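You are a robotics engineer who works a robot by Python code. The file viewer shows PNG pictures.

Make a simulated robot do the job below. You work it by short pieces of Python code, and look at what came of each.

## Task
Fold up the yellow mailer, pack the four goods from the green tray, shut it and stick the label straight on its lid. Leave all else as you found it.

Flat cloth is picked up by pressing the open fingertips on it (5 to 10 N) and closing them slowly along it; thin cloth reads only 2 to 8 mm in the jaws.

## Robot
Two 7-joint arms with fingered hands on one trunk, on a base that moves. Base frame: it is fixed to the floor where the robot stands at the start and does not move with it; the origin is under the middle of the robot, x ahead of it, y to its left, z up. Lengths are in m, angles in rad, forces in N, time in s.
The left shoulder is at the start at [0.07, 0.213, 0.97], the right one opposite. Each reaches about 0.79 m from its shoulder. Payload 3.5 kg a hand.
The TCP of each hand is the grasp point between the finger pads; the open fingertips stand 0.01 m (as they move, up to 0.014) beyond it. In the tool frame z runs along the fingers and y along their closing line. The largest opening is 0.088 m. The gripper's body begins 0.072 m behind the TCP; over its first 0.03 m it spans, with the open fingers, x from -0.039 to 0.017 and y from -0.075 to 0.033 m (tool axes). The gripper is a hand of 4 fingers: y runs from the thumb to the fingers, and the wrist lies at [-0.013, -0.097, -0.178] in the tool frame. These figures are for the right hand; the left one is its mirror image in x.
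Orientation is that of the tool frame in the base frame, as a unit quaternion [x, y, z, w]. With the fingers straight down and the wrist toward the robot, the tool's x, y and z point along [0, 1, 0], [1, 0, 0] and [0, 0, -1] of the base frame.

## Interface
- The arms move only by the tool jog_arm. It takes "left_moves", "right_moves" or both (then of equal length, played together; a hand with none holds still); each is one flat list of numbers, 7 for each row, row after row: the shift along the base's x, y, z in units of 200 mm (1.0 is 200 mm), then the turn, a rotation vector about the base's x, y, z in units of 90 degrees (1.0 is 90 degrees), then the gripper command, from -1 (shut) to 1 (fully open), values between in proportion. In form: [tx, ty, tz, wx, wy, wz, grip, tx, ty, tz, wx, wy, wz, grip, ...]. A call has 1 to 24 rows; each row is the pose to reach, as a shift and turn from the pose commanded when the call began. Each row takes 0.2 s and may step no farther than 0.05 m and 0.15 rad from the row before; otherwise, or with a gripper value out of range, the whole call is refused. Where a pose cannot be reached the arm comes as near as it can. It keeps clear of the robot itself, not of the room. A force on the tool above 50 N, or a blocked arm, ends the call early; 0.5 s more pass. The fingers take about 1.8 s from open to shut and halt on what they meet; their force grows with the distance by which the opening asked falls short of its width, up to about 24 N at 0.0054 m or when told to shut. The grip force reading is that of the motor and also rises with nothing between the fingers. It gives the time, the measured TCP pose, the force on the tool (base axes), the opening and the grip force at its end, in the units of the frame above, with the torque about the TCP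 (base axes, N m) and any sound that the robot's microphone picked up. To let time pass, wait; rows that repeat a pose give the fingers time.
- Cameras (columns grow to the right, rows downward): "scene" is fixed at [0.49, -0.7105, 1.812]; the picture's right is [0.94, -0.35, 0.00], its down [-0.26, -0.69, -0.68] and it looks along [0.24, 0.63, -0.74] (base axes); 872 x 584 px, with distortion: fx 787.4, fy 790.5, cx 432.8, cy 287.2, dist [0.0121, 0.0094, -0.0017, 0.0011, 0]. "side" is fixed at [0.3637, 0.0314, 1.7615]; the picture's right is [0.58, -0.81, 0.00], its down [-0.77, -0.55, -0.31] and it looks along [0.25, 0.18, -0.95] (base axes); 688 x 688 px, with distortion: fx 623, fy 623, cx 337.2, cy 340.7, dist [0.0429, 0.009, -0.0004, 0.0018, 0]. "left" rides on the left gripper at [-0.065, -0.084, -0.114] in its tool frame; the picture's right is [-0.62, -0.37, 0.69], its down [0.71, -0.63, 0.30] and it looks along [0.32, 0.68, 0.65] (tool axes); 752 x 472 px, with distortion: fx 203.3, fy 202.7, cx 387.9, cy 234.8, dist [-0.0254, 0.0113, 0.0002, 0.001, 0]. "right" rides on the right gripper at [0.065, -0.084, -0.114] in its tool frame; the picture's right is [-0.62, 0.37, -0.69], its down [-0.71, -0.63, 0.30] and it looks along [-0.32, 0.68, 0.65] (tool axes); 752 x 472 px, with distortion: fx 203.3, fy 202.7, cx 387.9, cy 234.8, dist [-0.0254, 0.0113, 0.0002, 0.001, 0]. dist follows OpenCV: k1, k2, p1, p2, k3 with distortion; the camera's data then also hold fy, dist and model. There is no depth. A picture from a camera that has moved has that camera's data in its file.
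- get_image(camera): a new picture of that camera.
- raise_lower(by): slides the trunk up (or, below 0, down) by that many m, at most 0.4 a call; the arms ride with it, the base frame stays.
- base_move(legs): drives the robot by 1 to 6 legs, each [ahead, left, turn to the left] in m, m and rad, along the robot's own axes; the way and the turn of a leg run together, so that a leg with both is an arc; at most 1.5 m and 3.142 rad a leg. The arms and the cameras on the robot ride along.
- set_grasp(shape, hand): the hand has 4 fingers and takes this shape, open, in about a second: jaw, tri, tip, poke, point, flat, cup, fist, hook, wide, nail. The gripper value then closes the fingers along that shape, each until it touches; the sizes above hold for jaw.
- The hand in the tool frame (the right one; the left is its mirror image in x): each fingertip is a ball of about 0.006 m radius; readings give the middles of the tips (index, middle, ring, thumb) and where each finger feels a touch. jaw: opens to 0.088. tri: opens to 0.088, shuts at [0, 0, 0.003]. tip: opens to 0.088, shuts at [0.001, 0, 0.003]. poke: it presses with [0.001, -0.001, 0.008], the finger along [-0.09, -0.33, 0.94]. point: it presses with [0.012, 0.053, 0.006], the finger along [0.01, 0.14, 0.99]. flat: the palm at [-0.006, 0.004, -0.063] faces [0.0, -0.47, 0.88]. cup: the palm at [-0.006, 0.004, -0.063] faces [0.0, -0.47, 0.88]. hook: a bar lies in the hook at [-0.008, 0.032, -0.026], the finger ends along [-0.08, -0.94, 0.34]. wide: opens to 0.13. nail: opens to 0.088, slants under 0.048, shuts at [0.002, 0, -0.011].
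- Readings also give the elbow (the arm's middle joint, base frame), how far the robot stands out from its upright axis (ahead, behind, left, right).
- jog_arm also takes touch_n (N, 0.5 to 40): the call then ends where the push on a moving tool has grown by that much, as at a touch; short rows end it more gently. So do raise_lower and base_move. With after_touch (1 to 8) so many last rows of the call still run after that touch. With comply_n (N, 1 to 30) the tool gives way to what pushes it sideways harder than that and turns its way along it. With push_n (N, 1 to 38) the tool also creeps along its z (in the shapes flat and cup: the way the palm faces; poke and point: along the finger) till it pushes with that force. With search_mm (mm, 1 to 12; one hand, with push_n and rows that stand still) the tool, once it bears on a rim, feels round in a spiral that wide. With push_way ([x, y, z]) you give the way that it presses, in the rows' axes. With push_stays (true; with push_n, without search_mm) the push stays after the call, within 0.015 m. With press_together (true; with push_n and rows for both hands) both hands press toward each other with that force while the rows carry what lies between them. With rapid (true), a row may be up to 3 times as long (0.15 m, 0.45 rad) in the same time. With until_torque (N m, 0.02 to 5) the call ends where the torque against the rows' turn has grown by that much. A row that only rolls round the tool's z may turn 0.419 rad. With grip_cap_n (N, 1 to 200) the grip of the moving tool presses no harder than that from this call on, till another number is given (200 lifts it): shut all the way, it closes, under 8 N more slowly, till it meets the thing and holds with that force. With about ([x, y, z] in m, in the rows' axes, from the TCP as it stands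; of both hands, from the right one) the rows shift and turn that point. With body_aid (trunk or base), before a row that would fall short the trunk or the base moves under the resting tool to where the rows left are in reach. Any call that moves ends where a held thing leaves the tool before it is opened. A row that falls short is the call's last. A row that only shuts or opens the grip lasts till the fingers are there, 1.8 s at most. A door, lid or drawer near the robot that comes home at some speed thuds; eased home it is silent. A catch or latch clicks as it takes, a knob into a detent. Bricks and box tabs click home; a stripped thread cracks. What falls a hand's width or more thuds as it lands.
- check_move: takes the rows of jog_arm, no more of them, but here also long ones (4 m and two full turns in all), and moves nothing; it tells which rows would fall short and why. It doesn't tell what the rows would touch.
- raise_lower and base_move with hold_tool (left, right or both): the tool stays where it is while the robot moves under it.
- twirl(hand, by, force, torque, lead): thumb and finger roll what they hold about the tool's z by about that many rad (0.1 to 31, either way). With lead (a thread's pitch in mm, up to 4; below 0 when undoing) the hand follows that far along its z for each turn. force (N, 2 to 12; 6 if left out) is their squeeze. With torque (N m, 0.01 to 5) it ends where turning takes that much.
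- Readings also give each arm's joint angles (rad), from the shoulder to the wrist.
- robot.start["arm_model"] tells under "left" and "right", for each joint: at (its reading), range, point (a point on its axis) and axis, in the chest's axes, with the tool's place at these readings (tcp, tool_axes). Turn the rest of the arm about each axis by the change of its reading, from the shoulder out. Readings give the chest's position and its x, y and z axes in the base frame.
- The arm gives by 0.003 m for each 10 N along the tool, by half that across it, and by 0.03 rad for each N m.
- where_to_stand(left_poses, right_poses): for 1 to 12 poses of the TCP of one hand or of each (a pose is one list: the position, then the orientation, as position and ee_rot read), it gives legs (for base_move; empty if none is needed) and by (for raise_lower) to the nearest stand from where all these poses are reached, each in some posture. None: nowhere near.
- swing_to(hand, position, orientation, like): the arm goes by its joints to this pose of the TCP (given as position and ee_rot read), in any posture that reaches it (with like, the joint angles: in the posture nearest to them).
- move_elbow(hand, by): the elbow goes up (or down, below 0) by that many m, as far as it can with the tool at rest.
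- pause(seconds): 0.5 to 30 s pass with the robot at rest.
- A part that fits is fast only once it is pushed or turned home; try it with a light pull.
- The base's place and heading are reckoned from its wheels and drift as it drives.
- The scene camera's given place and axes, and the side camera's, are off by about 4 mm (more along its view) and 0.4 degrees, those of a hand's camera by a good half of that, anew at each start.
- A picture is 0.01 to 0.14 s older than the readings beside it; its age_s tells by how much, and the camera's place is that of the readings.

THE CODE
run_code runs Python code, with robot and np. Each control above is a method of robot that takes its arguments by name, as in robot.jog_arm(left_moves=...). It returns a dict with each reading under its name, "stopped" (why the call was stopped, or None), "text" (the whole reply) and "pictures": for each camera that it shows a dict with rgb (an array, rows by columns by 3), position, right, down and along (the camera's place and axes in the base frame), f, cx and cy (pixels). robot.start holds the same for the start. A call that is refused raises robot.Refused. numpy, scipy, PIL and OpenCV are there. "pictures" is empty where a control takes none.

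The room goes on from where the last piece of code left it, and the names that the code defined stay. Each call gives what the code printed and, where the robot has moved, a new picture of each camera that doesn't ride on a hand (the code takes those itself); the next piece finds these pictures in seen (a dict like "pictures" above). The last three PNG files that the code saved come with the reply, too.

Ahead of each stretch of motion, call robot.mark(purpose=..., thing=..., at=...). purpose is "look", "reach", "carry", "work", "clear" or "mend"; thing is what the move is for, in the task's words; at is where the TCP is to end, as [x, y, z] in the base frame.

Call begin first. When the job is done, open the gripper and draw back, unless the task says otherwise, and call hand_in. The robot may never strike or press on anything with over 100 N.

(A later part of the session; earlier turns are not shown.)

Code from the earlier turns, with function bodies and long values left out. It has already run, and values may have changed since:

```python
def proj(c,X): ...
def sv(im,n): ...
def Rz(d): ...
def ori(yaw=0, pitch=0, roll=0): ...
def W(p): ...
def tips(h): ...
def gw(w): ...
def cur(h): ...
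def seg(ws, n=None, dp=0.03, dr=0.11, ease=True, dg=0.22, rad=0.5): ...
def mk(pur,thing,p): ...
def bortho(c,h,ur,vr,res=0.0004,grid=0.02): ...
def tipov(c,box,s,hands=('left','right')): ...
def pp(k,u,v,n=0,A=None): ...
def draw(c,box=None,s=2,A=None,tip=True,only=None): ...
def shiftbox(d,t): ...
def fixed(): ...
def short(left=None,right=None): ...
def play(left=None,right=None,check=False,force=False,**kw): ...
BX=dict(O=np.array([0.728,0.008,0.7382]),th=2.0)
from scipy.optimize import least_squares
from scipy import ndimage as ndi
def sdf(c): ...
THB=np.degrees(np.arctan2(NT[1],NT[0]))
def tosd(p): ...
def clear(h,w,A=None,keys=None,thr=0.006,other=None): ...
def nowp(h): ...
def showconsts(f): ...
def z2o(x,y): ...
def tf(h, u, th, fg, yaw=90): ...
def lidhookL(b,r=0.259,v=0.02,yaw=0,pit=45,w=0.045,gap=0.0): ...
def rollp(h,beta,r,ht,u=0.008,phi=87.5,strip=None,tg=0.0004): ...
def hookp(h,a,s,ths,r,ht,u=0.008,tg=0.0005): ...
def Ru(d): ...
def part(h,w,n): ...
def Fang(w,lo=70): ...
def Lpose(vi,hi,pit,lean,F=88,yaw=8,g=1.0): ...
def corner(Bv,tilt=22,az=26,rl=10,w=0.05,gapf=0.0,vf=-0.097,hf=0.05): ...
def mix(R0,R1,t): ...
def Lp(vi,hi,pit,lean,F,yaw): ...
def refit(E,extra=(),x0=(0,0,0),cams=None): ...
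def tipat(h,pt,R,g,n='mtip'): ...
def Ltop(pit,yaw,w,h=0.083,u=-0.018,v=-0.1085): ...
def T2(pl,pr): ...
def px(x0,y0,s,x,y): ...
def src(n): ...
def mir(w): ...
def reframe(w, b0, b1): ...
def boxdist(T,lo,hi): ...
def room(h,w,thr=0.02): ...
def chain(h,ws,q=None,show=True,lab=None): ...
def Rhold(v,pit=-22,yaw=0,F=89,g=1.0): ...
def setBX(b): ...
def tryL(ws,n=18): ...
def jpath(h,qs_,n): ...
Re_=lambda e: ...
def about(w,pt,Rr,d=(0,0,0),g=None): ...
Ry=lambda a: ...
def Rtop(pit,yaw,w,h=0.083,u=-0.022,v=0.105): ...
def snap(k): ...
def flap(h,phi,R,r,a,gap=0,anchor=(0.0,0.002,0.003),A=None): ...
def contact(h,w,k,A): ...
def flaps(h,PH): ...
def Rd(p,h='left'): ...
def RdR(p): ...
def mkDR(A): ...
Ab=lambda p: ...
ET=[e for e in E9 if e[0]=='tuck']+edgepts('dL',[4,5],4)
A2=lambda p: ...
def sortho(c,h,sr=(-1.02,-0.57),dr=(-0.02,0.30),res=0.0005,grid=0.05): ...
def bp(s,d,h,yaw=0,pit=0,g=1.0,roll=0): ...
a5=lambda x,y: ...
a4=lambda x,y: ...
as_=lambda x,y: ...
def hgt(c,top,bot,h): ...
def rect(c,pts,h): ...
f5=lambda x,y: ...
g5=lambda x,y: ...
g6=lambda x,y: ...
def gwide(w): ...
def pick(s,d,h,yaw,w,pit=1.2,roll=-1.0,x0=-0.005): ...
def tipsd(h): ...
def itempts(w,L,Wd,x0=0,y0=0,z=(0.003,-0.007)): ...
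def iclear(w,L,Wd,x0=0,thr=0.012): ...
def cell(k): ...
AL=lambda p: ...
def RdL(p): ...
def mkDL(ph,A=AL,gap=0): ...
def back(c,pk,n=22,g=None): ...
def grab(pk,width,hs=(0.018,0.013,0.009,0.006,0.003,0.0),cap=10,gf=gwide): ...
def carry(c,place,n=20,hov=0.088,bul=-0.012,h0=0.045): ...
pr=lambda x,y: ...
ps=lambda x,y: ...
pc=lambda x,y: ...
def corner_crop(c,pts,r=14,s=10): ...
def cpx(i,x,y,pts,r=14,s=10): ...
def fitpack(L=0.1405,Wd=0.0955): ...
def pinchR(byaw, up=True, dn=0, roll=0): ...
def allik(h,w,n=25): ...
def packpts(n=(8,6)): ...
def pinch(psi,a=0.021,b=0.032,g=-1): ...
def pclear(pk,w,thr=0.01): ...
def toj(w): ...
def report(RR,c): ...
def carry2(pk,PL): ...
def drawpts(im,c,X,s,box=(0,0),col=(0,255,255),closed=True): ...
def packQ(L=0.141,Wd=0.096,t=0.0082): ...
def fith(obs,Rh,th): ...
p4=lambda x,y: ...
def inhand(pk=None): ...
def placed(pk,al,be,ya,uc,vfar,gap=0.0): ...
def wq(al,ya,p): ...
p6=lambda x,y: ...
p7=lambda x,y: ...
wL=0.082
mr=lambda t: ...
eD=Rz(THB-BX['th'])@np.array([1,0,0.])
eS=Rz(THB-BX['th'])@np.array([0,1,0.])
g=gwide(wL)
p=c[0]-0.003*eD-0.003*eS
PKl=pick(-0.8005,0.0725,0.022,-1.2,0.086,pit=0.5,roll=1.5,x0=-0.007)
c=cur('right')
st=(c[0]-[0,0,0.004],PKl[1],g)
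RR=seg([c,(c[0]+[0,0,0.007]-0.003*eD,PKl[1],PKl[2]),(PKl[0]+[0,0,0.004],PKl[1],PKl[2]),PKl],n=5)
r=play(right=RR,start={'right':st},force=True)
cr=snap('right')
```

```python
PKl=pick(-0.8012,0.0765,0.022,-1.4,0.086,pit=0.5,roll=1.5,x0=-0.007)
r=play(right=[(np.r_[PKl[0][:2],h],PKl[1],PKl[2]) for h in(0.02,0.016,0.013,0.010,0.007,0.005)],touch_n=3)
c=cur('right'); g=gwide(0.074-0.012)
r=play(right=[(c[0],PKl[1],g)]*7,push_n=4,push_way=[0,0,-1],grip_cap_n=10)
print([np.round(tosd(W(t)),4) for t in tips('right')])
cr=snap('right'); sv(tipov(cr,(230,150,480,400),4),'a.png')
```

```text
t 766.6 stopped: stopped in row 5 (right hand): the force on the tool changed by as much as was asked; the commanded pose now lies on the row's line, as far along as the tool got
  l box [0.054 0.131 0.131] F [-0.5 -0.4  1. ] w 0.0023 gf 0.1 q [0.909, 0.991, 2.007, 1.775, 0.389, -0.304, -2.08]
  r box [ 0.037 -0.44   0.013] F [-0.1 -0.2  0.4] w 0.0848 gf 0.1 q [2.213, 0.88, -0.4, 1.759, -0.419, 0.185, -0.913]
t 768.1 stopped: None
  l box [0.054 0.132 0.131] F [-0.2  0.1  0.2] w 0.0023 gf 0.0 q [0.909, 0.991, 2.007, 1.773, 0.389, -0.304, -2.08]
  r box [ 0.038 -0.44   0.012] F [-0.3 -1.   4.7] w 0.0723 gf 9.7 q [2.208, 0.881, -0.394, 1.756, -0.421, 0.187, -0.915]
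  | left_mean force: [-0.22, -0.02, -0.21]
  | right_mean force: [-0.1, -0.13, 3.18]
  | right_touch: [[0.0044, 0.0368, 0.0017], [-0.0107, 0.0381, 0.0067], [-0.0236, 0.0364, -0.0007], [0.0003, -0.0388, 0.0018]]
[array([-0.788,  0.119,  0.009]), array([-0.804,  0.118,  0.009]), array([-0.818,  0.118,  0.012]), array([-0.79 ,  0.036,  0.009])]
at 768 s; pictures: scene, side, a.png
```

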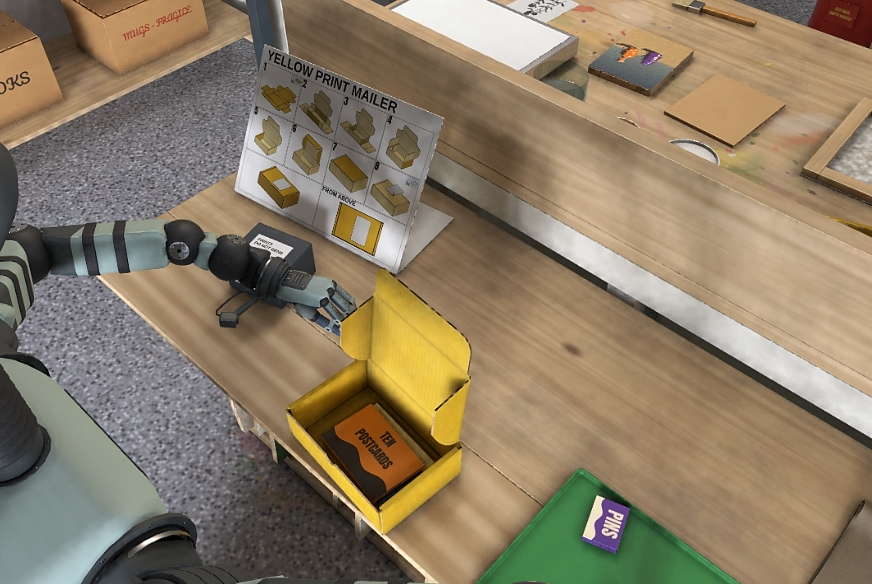

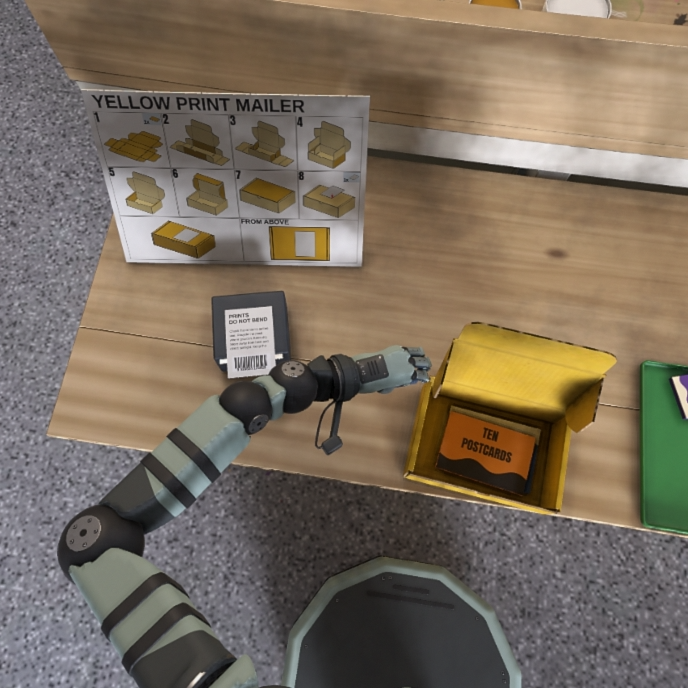

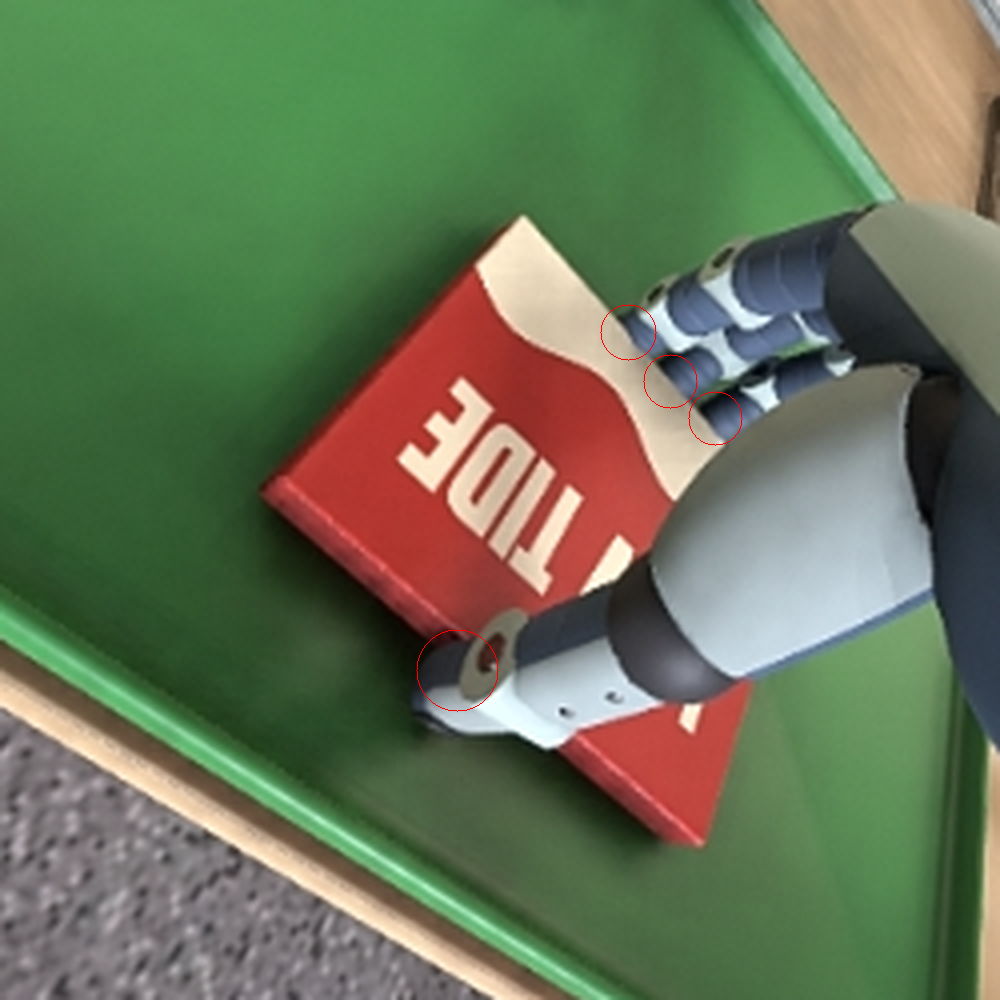

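```python
cs=fixed()
def line(a,b,n=8): return np.linspace(a,b,n+2)[1:-1]
def boxfit(cs,x0=(0,0,0,0.002),show=True,extra=True):
    D={k:sdf(cs[k]) for k in cs}
    def pts(k,dv,du=0.001):
        V=0.112+dv; U=0.074+du
        P=[line([-U,-V,0.001],[-U,V,0.001],12)]
        if k=='side': P+=[line([-U,V,0.001],[0.03,V,0.001]),line([-U,-V,0.0705],[0.03,-V,0.0705])]
        else: P+=[line([-U,V,0.0705],[0.03,V,0.0705]),line([-U,-V,0.001],[U,-V,0.001])]
        if extra: P+=[np.array([pp(*e) for e in ET if e[0]=='tuck'])]
        return np.vstack(P)
    def res(x):
        o=[]
        for k in cs:
            X=pts(k,x[3])@Rz(x[2]*100).T+[x[0],x[1],0]; uv=proj(cs[k],BX['O']+X@Rz(BX['th']).T)
            o.append(ndi.map_coordinates(D[k],[uv[:,1],uv[:,0]],order=1,mode='constant',cval=20))
        return np.concatenate(o)
    x=np.array(x0,float)
    for sc in(5,2,1): x=least_squares(res,x,loss='cauchy',f_scale=sc,x_scale=0.001).x
    print('dx %.1f dy %.1f yaw %.2f dv %.1f'%(x[0]*1e3,x[1]*1e3,x[2]*100,x[3]*1e3),(np.abs(res(x))<1).mean().round(2)); return x
x=boxfit(cs); boxfit(cs,extra=False); boxfit({'side':cs['side']}); boxfit({'scene':cs['scene']})
```

```text
dx -1.2 dy -3.9 yaw 0.44 dv 1.9 0.86
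dx -1.9 dy -3.6 yaw 0.83 dv 2.0 0.95
dx -0.8 dy -3.7 yaw 0.40 dv 1.8 0.83
dx -1.6 dy -4.4 yaw 0.54 dv 2.2 0.87
at 768 s; pictures: none, as the robot has not moved
```

```python
shiftbox((-0.0017,-0.0038),0.7)
c=cur('right'); g=gwide(0.062); Rpl=ori(0,0.5,1.5); R0_=Rz(THB-BX['th'])@ori(-1.4,0.5,1.5)
PLl=(np.array([-0.006,-0.029,0.031]),Rpl,g)
mk('carry','LOW TIDE (one of the four goods)',PLl[0])
st=(c[0]-[0,0,0.002],R0_,g)
r=play(right=seg([(c[0],R0_,g),(c[0]+[0,0.003,0.022],R0_,g),(c[0]+[-0.003,0.03,0.04],R0_,g)],n=7),start={'right':st})
cr=snap('right'); sv(tipov(cr,(230,150,480,400),4),'a.png')
```

```text
box now {'O': array([ 0.629, -0.08 ,  0.738]), 'th': np.float64(21.428717572466464)}
t 769.8 stopped: None
  l box [0.057 0.134 0.131] F [0.4 0.4 0.3] w 0.0023 gf 0.0 q [0.909, 0.993, 2.007, 1.775, 0.389, -0.304, -2.08]
  r box [ 0.031 -0.407  0.053] F [-0.6 -0.8 -0.4] w 0.0723 gf 10.0 q [2.375, 0.777, -0.471, 1.922, -0.374, 0.218, -0.862]
  | right_touch: [[0.0054, 0.0374, 0.0018], [-0.0088, 0.0363, 0.0027], [-0.0244, 0.0373, -0.0005], [-0.0001, -0.0376, 0.0011]]
at 770 s; pictures: scene, side, a.png
```

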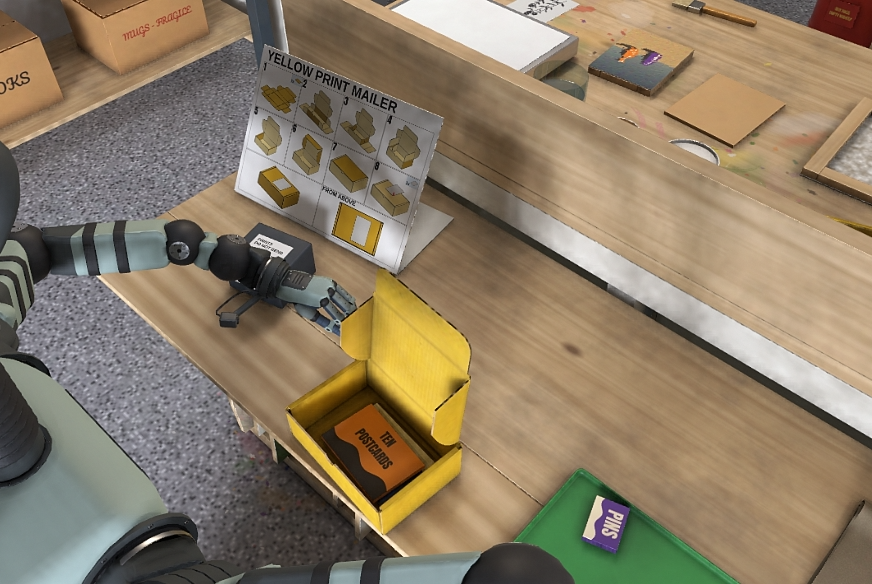

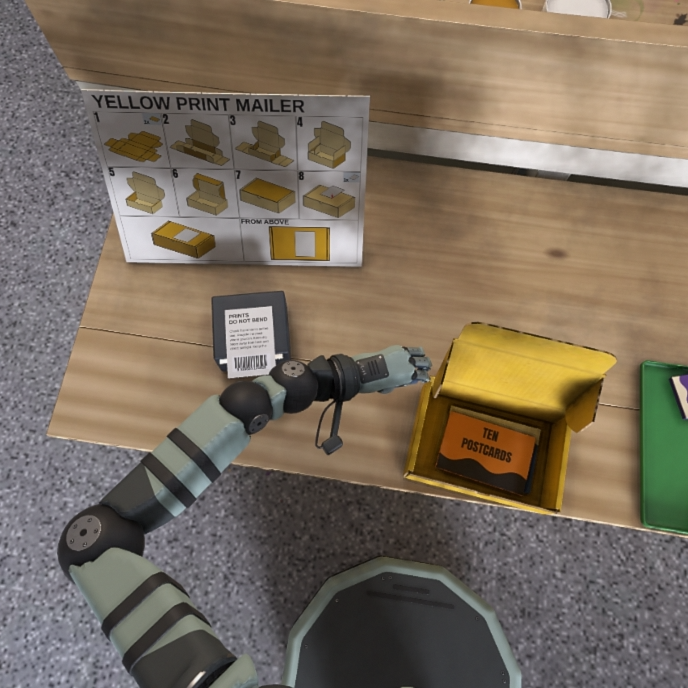

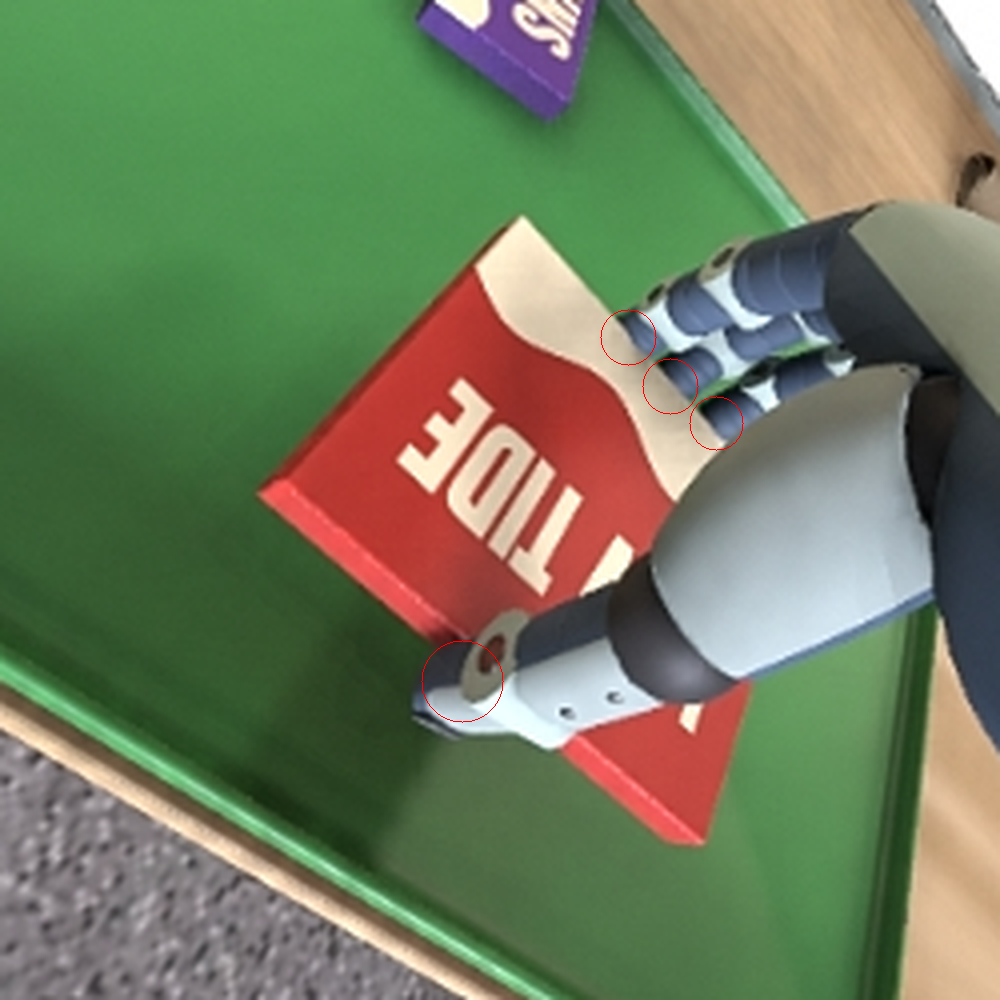

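```python
def carry3(c,PL,yaw=-35,pit=-6,n=20,hov=0.045):
    g=c[2]
    ws=[c,(np.array([0.0,-0.30,0.085]),ori(yaw*0.7,pit*0.6,1),g),(np.array([-0.035,-0.18,0.097]),ori(yaw,pit,1),g),(np.array([-0.04,-0.085,0.097]),ori(yaw*0.4,pit*0.5,1),g),(np.array([PL[0][0]-0.008,PL[0][1],0.085]),PL[1],g),(np.r_[PL[0][:2],hov],PL[1],g)]
    return seg(ws,n=n)
c=cur('right'); c=(c[0],c[1],g)
for yaw,pit in((0,0),(-20,-5),(-35,-6)):
    RR=carry3(c,PLl,yaw,pit); print(yaw,pit,(short(right=RR) or '')[:150],[round(q[3],2) for q in chain('right',RR[3::2],show=False)])
    print([(i,iclear(w,0.099,0.074,-0.007,0.012),clear('right',(w[0],w[1],gw(0.074)),thr=0.012)) for i,w in enumerate(RR) if iclear(w,0.099,0.074,-0.007,0.012) or clear('right',(w[0],w[1],gw(0.074)),thr=0.012)])
```

```text
0 0  [np.float64(2.14), np.float64(2.28), np.float64(2.39), np.float64(2.47), np.float64(2.47), np.float64(2.4), np.float64(2.26), np.float64(2.14), np.float64(2.07)]
[(17, [], ['F:tip 11']), (18, [], ['F:tip 11'])]
-20 -5  [np.float64(2.16), np.float64(2.29), np.float64(2.38), np.float64(2.42), np.float64(2.41), np.float64(2.36), np.float64(2.24), np.float64(2.14), np.float64(2.07)]
[(17, [], ['F:tip 11']), (18, [], ['F:tip 11'])]
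-35 -6  [np.float64(2.16), np.float64(2.27), np.float64(2.35), np.float64(2.38), np.float64(2.37), np.float64(2.33), np.float64(2.24), np.float64(2.14), np.float64(2.07)]
[(18, [], ['F:tip 11'])]
at 770 s; pictures: scene, side
```

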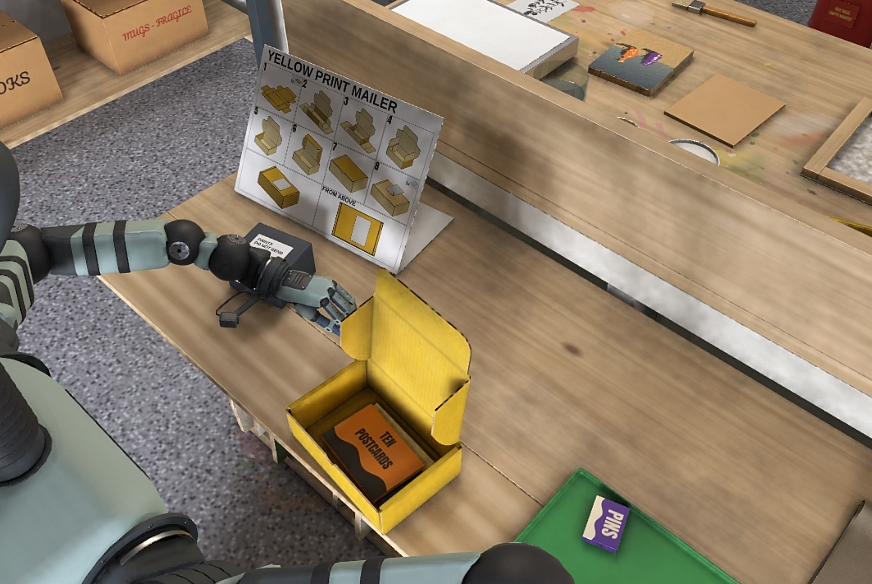

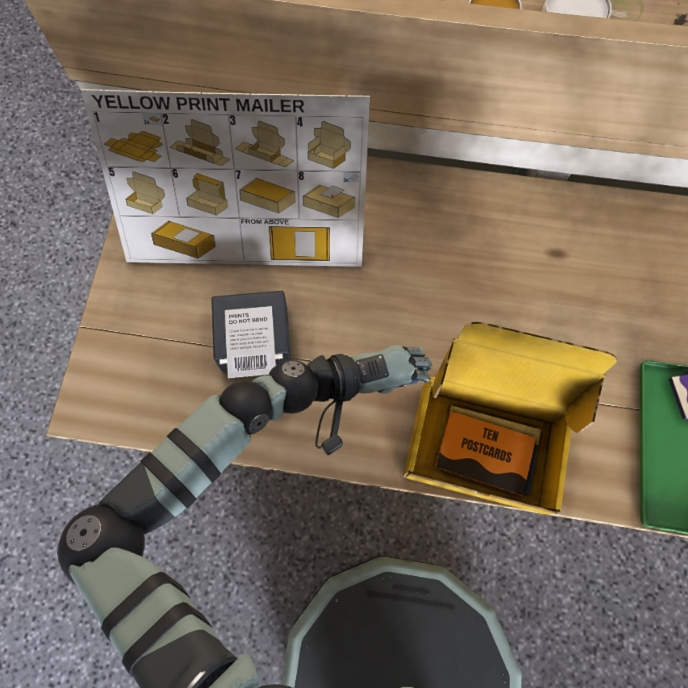

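```python
RR=carry3(c,PLl,-12,-4,n=20,hov=0.042)
r=play(right=RR)
if not r['stopped']:
    r=play(right=[(np.r_[PLl[0][:2],h],PLl[1],g) for h in(0.038,0.034,0.031,0.028,0.025)],touch_n=2.5)
cr=snap('right'); sv(draw(cr,s=1.6),'a.png')
```

```text
t 774.9 stopped: None
  l box [0.058 0.136 0.131] F [-1.3  0.8 -0.2] w 0.0023 gf 0.2 q [0.908, 0.991, 2.005, 1.775, 0.387, -0.302, -2.084]
  r box [-0.007 -0.03   0.042] F [ 0.  -1.6 -0.1] w 0.0726 gf 10.2 q [2.047, -0.187, 0.604, 2.094, 0.822, 0.555, 0.679]
  | right_touch: [[0.0046, 0.0369, 0.0021], [-0.0094, 0.0362, 0.0042], [-0.0232, 0.0373, 0.0002], [-0.0005, -0.0376, 0.0002]]
t 776.4 stopped: stopped in row 5 (right hand): the force on the tool changed by as much as was asked; the commanded pose now lies on the row's line, as far along as the tool got
  l box [0.057 0.136 0.132] F [-0.5  0.6  1. ] w 0.0023 gf 0.1 q [0.908, 0.991, 2.005, 1.775, 0.387, -0.302, -2.084]
  r box [-0.005 -0.029  0.032] F [ 0.2 -0.6 -0.5] w 0.0723 gf 9.8 q [2.012, -0.199, 0.588, 2.065, 0.815, 0.569, 0.674]
  | right_touch: [[0.0046, 0.0377, 0.0022], [-0.0087, 0.0367, 0.0028], [-0.0227, 0.037, 0.0], [0.0002, -0.0377, 0.0009]]
at 776 s; pictures: scene, side, a.png
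```

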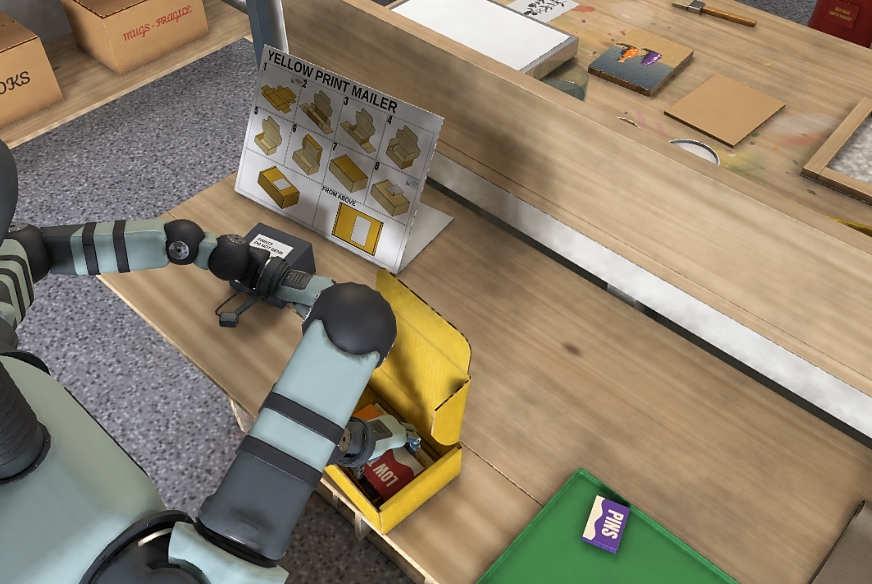

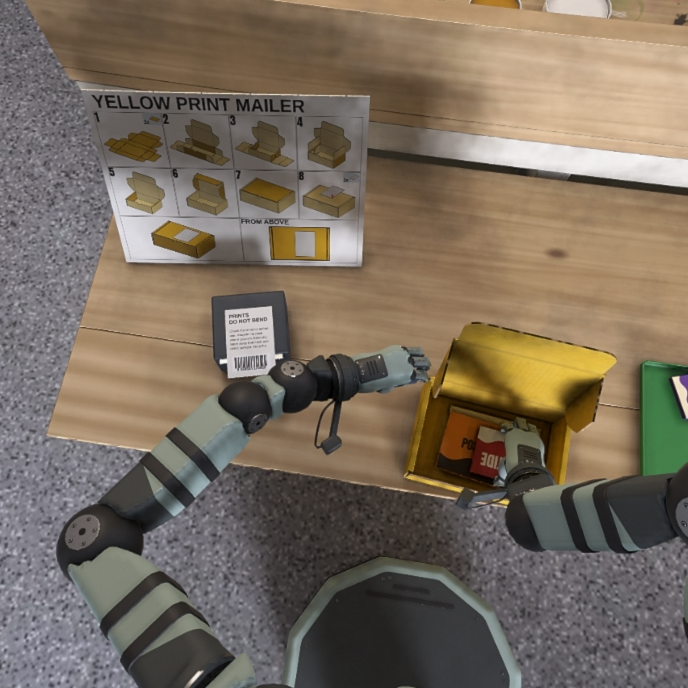

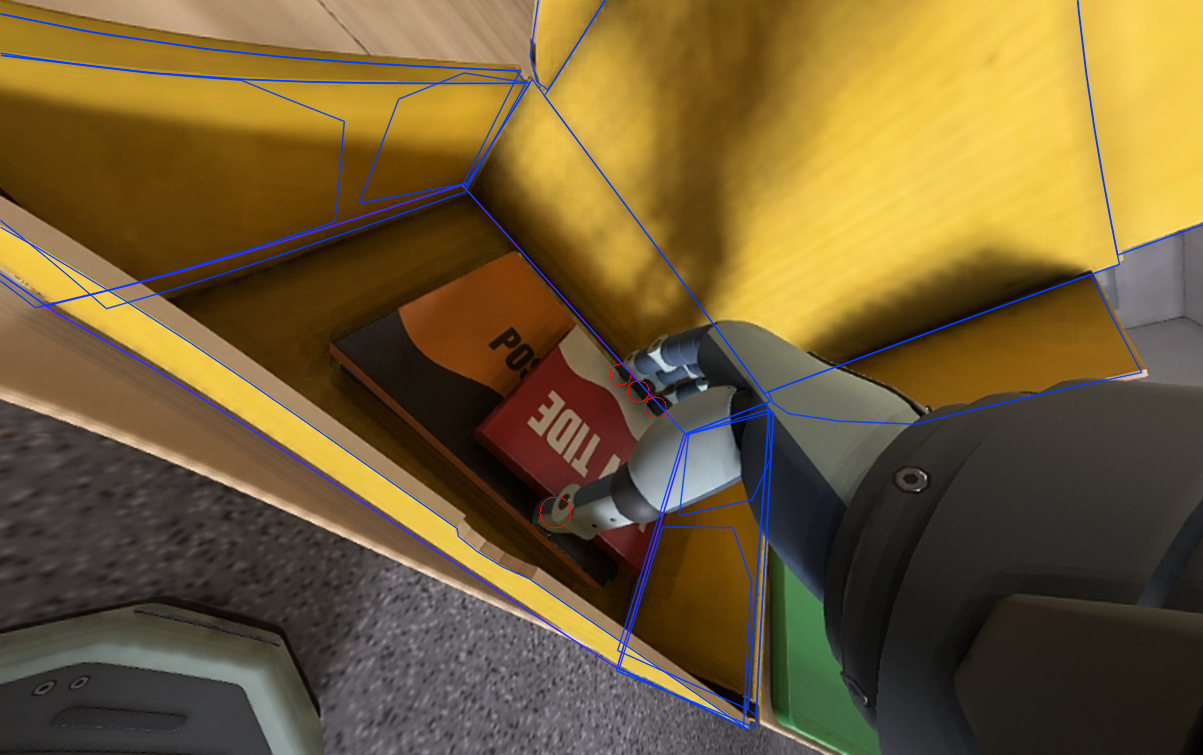

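```python
c=cur('right'); g1=gwide(0.086)
PKn=pick(-0.685,0.228,0.032,-71.5,0.068,pit=0.5,roll=1.5,x0=-0.007)
mr=lambda t:mix(PLl[1],PKn[1],t)
c1=(c[0],PLl[1],g1)
ws=[c1,(np.r_[c[0][:2]+[-0.003,0],0.083],PLl[1],g1),(np.array([-0.04,-0.07,0.098]),mr(0.05),gwide(0.07)),(np.array([-0.038,-0.17,0.097]),mr(0.3),PKn[2]),(np.array([0.04,-0.285,0.085]),mr(0.7),PKn[2]),(PKn[0]+[-0.012,0,0.03],mr(0.97),PKn[2]),PKn]
RR=seg(ws,n=21)
for i,w in enumerate(RR):
    a_=clear('right',toj(w),thr=0.016)
    if a_: print(i,w[0].round(3),a_)
s_=short(right=RR); print(s_,max(np.linalg.norm(a[0]-b[0]) for a,b in zip(RR,RR[1:])))
if not s_:
    mk('clear','LOW TIDE (one of the four goods)',ws[1][0])
    r=play(right=[c1],show=False)
    mk('reach','PINS (one of the four goods)',PKn[0])
    r=play(right=RR)
    cr=snap('right'); sv(sortho(cr,0.017,sr=(-0.78,-0.60),dr=(0.15,0.30),res=0.0002,grid=0.01),'c.png')
    print([np.round(tosd(W(t)),4) for t in tips('right')])
```

```text
0 [-0.006 -0.029  0.045] ['F:tip 8']
1 [-0.007 -0.029  0.062] ['F:tip 7']
2 [-0.01  -0.032  0.078] ['F:ttip 11']
3 [-0.019 -0.044  0.088] ['F:ttip 12']
4 [-0.033 -0.062  0.095] ['F:ttip 16']
19 [ 0.176 -0.312  0.045] ['tray:ttip 15']
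20 [ 0.181 -0.312  0.032] ['tray:ttip 3']
None 0.03125398518513531
t 782.1 stopped: None
  l box [0.058 0.135 0.132] F [-0.3 -0.7 -0.2] w 0.0023 gf 0.1 q [0.906, 0.993, 2.005, 1.777, 0.386, -0.304, -2.084]
  r box [ 0.181 -0.313  0.032] F [0.5 0.5 0.2] w 0.0676 gf 0.1 q [1.808, 0.166, 0.243, 1.187, 0.85, -0.147, 0.768]
[array([-0.72 ,  0.252,  0.03 ]), array([-0.725,  0.239,  0.03 ]), array([-0.73 ,  0.227,  0.032]), array([-0.645,  0.222,  0.03 ])]
at 782 s; pictures: scene, side, c.png
```

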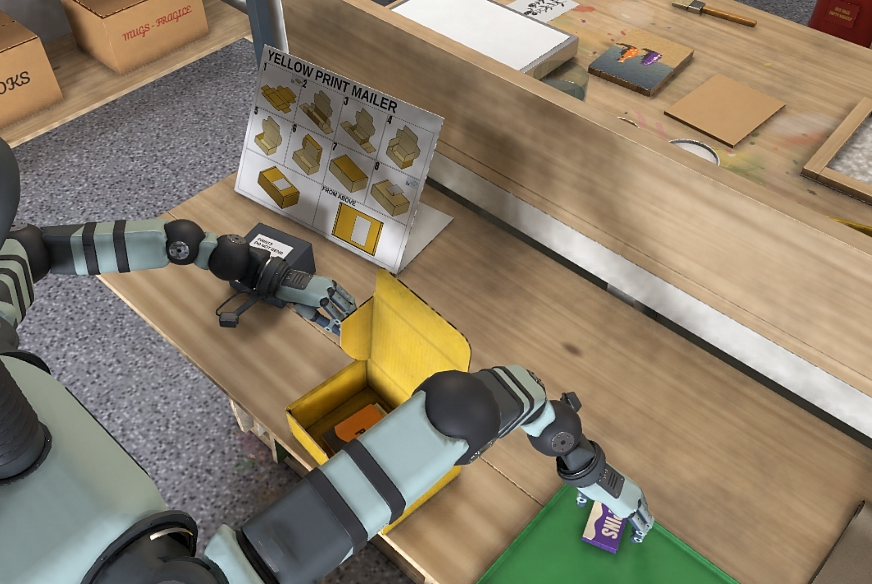

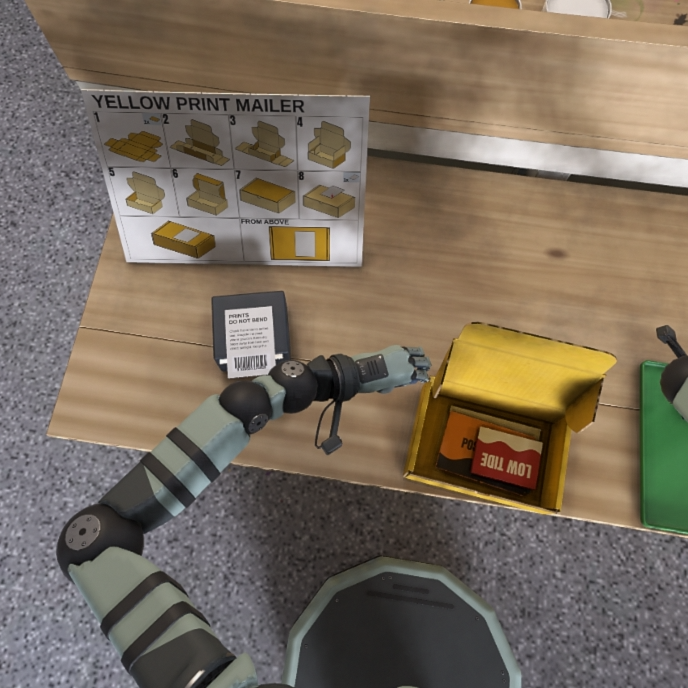

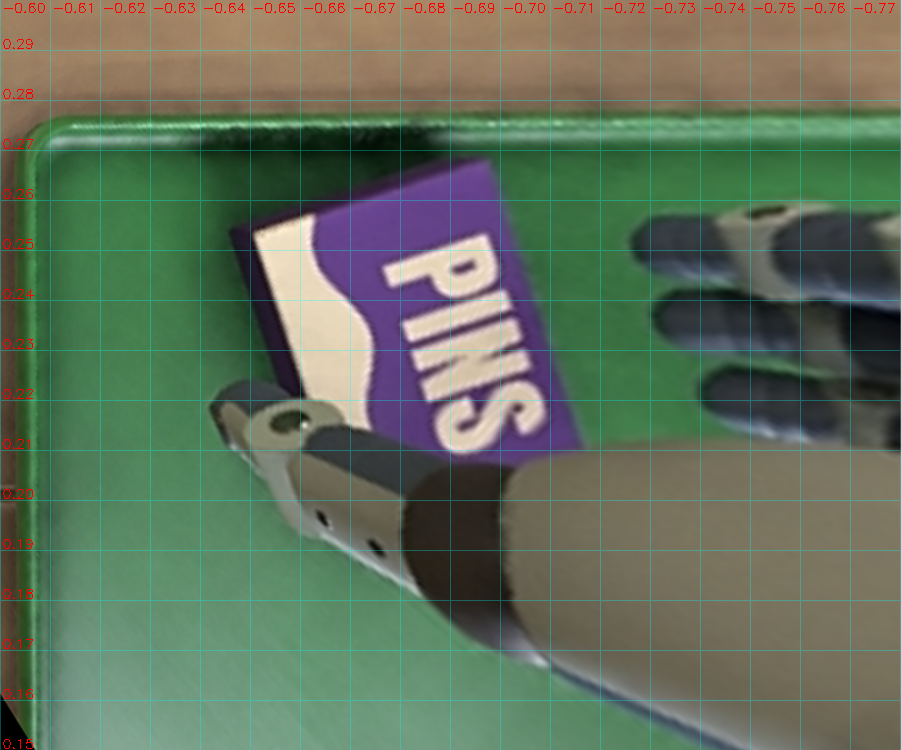

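```python
r=play(right=[(np.r_[PKn[0][:2],h],PKn[1],PKn[2]) for h in(0.026,0.021,0.016,0.012,0.009,0.006)],touch_n=3,show=False)
c=cur('right'); g=gwide(0.049-0.012)
r=play(right=[(c[0],PKn[1],g)]*6,push_n=3,push_way=[0,0,-1],grip_cap_n=10)
cs=fixed(); sv(bortho(cs['side'],0.033,(-0.1,0.1),(-0.14,0.14),res=0.0003),'b.png')
c=cur('right'); c=(c[0],PKn[1],g)
PLn=(np.array([-0.004,0.059,0.031]),Rpl,g); mr=lambda t:mix(PKn[1],Rpl,t)
ws=[c,(c[0]+[-0.004,0,0.035],c[1],g),(np.array([0.04,-0.28,0.088]),mr(0.3),g),(np.array([-0.028,-0.165,0.097]),mr(0.68),g),(np.array([-0.028,-0.06,0.097]),mr(0.92),g),(np.array([-0.012,0.045,0.085]),Rpl,g),(np.r_[PLn[0][:2],0.044],Rpl,g)]
RR=seg(ws,n=24)
for i,w in enumerate(RR):
    a_=clear('right',(w[0],w[1],gw(0.049)),thr=0.016,other=nowp('left'))+iclear(w,0.069,0.049,-0.007,0.016)
    if a_: print(i,w[0].round(3),a_)
print(short(right=RR),max(np.linalg.norm(a[0]-b[0]) for a,b in zip(RR,RR[1:])))
```

```text
t 785.3 stopped: None
  l box [0.057 0.136 0.132] F [ 0.2 -0.5  0.1] w 0.0023 gf 0.1 q [0.906, 0.993, 2.005, 1.775, 0.386, -0.304, -2.084]
  r box [ 0.181 -0.311  0.014] F [0.5 1.  3.1] w 0.0443 gf 10.1 q [1.752, 0.157, 0.244, 1.141, 0.838, -0.14, 0.785]
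  | left_mean force: [0.04, -0.27, -0.05]
  | right_mean force: [0.07, -0.1, 1.89]
  | right_touch: [[0.0045, 0.0255, 0.0033], [-0.0099, 0.0264, 0.0061], [-0.0227, 0.0237, -0.0004], [0.0003, -0.0255, 0.0036]]
0 [ 0.179 -0.311  0.027] ['tray:ttip -3']
1 [ 0.176 -0.31   0.041] ['tray:ttip 11']
15 [-0.028 -0.075  0.097] ['dR:mpip 15']
None 0.030504740449136335
at 785 s; pictures: scene, side, b.png
```

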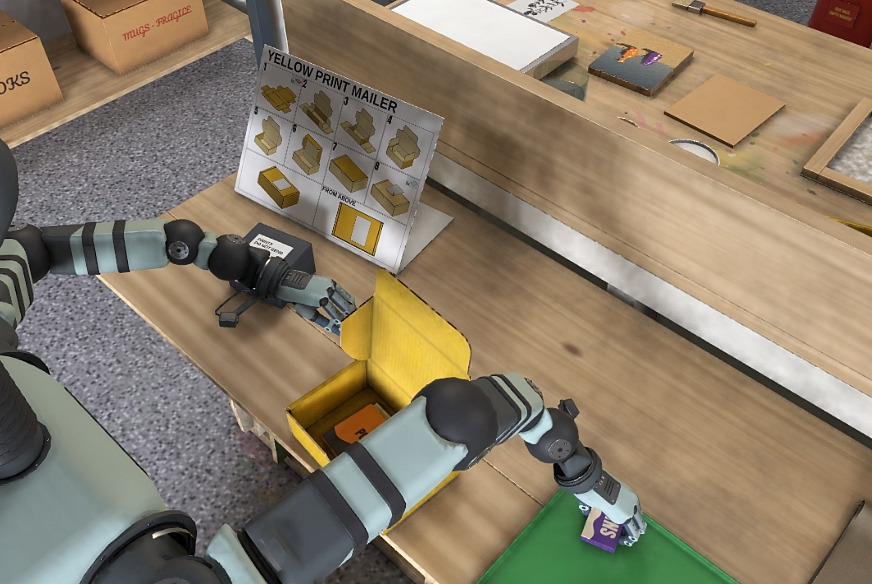

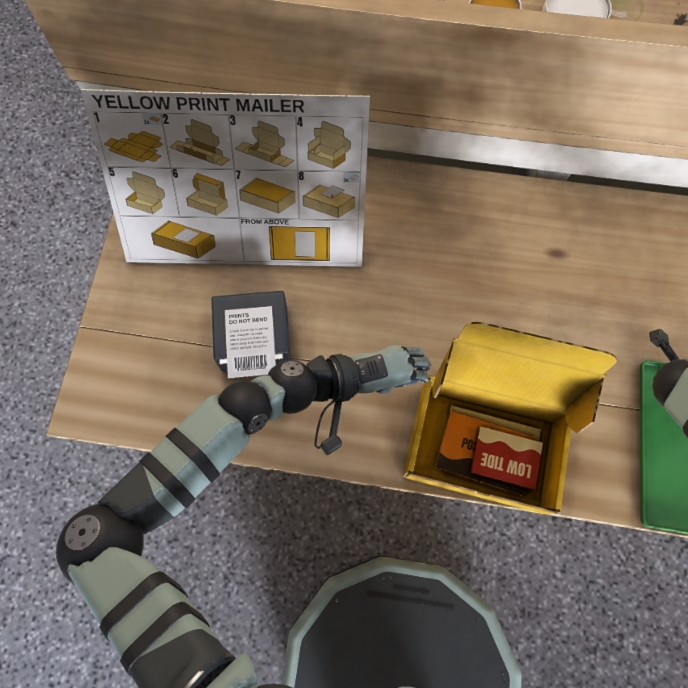

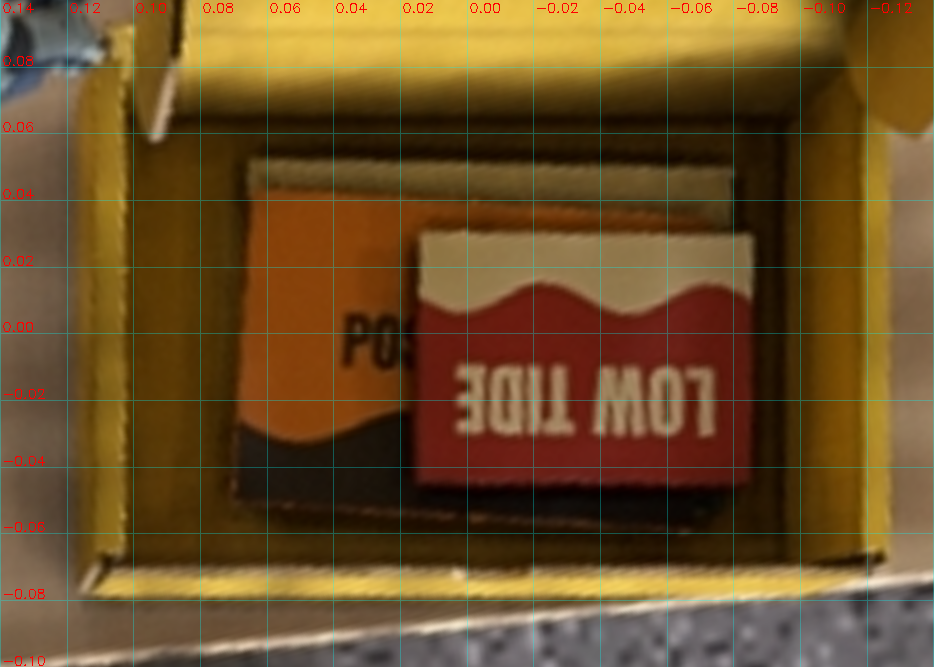

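```python
PLn=(np.array([-0.004,0.0605,0.031]),Rpl,g)
ws[-1]=(np.r_[PLn[0][:2],0.046],Rpl,g); ws[-2]=(np.array([-0.012,0.05,0.085]),Rpl,g); RR=seg(ws,n=24)
mk('carry','PINS (one of the four goods)',PLn[0])
r=play(right=RR,start={'right':(c[0]-[0,0,0.0015],c[1],g)})
if not r['stopped']:
    r=play(right=[(np.r_[PLn[0][:2],h],PLn[1],g) for h in(0.041,0.037,0.034,0.031,0.028)],touch_n=2.5)
cr=snap('right'); sv(draw(cr,s=1.6),'a.png')
```

```text
t 790.4 stopped: None
  l box [0.058 0.136 0.131] F [ 0.4 -0.1  0.3] w 0.0023 gf 0.0 q [0.904, 0.99, 2.004, 1.772, 0.384, -0.304, -2.087]
  r box [-0.004  0.061  0.046] F [-0.3  0.2  0.5] w 0.0441 gf 10.3 q [1.885, -0.25, 0.873, 1.81, 1.086, 0.44, 0.606]
  | right_touch: [[0.0051, 0.0253, 0.0028], [-0.0088, 0.025, 0.0044], [-0.0231, 0.0252, 0.0], [0.0002, -0.0248, 0.0031]]
t 792.0 stopped: stopped in row 5 (right hand): the force on the tool changed by as much as was asked; the commanded pose now lies on the row's line, as far along as the tool got
  l box [0.058 0.136 0.131] F [ 0.3  0.2 -1. ] w 0.0023 gf 0.2 q [0.908, 0.991, 2.005, 1.775, 0.387, -0.302, -2.082]
  r box [-0.003  0.061  0.031] F [0.2 0.2 0.6] w 0.0441 gf 9.8 q [1.819, -0.222, 0.89, 1.784, 1.114, 0.49, 0.56]
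  | right_touch: [[0.0044, 0.0257, 0.0029], [-0.0108, 0.0251, 0.0043], [-0.0231, 0.0244, -0.0001], [0.0001, -0.0252, 0.0029]]
at 792 s; pictures: scene, side, a.png
```

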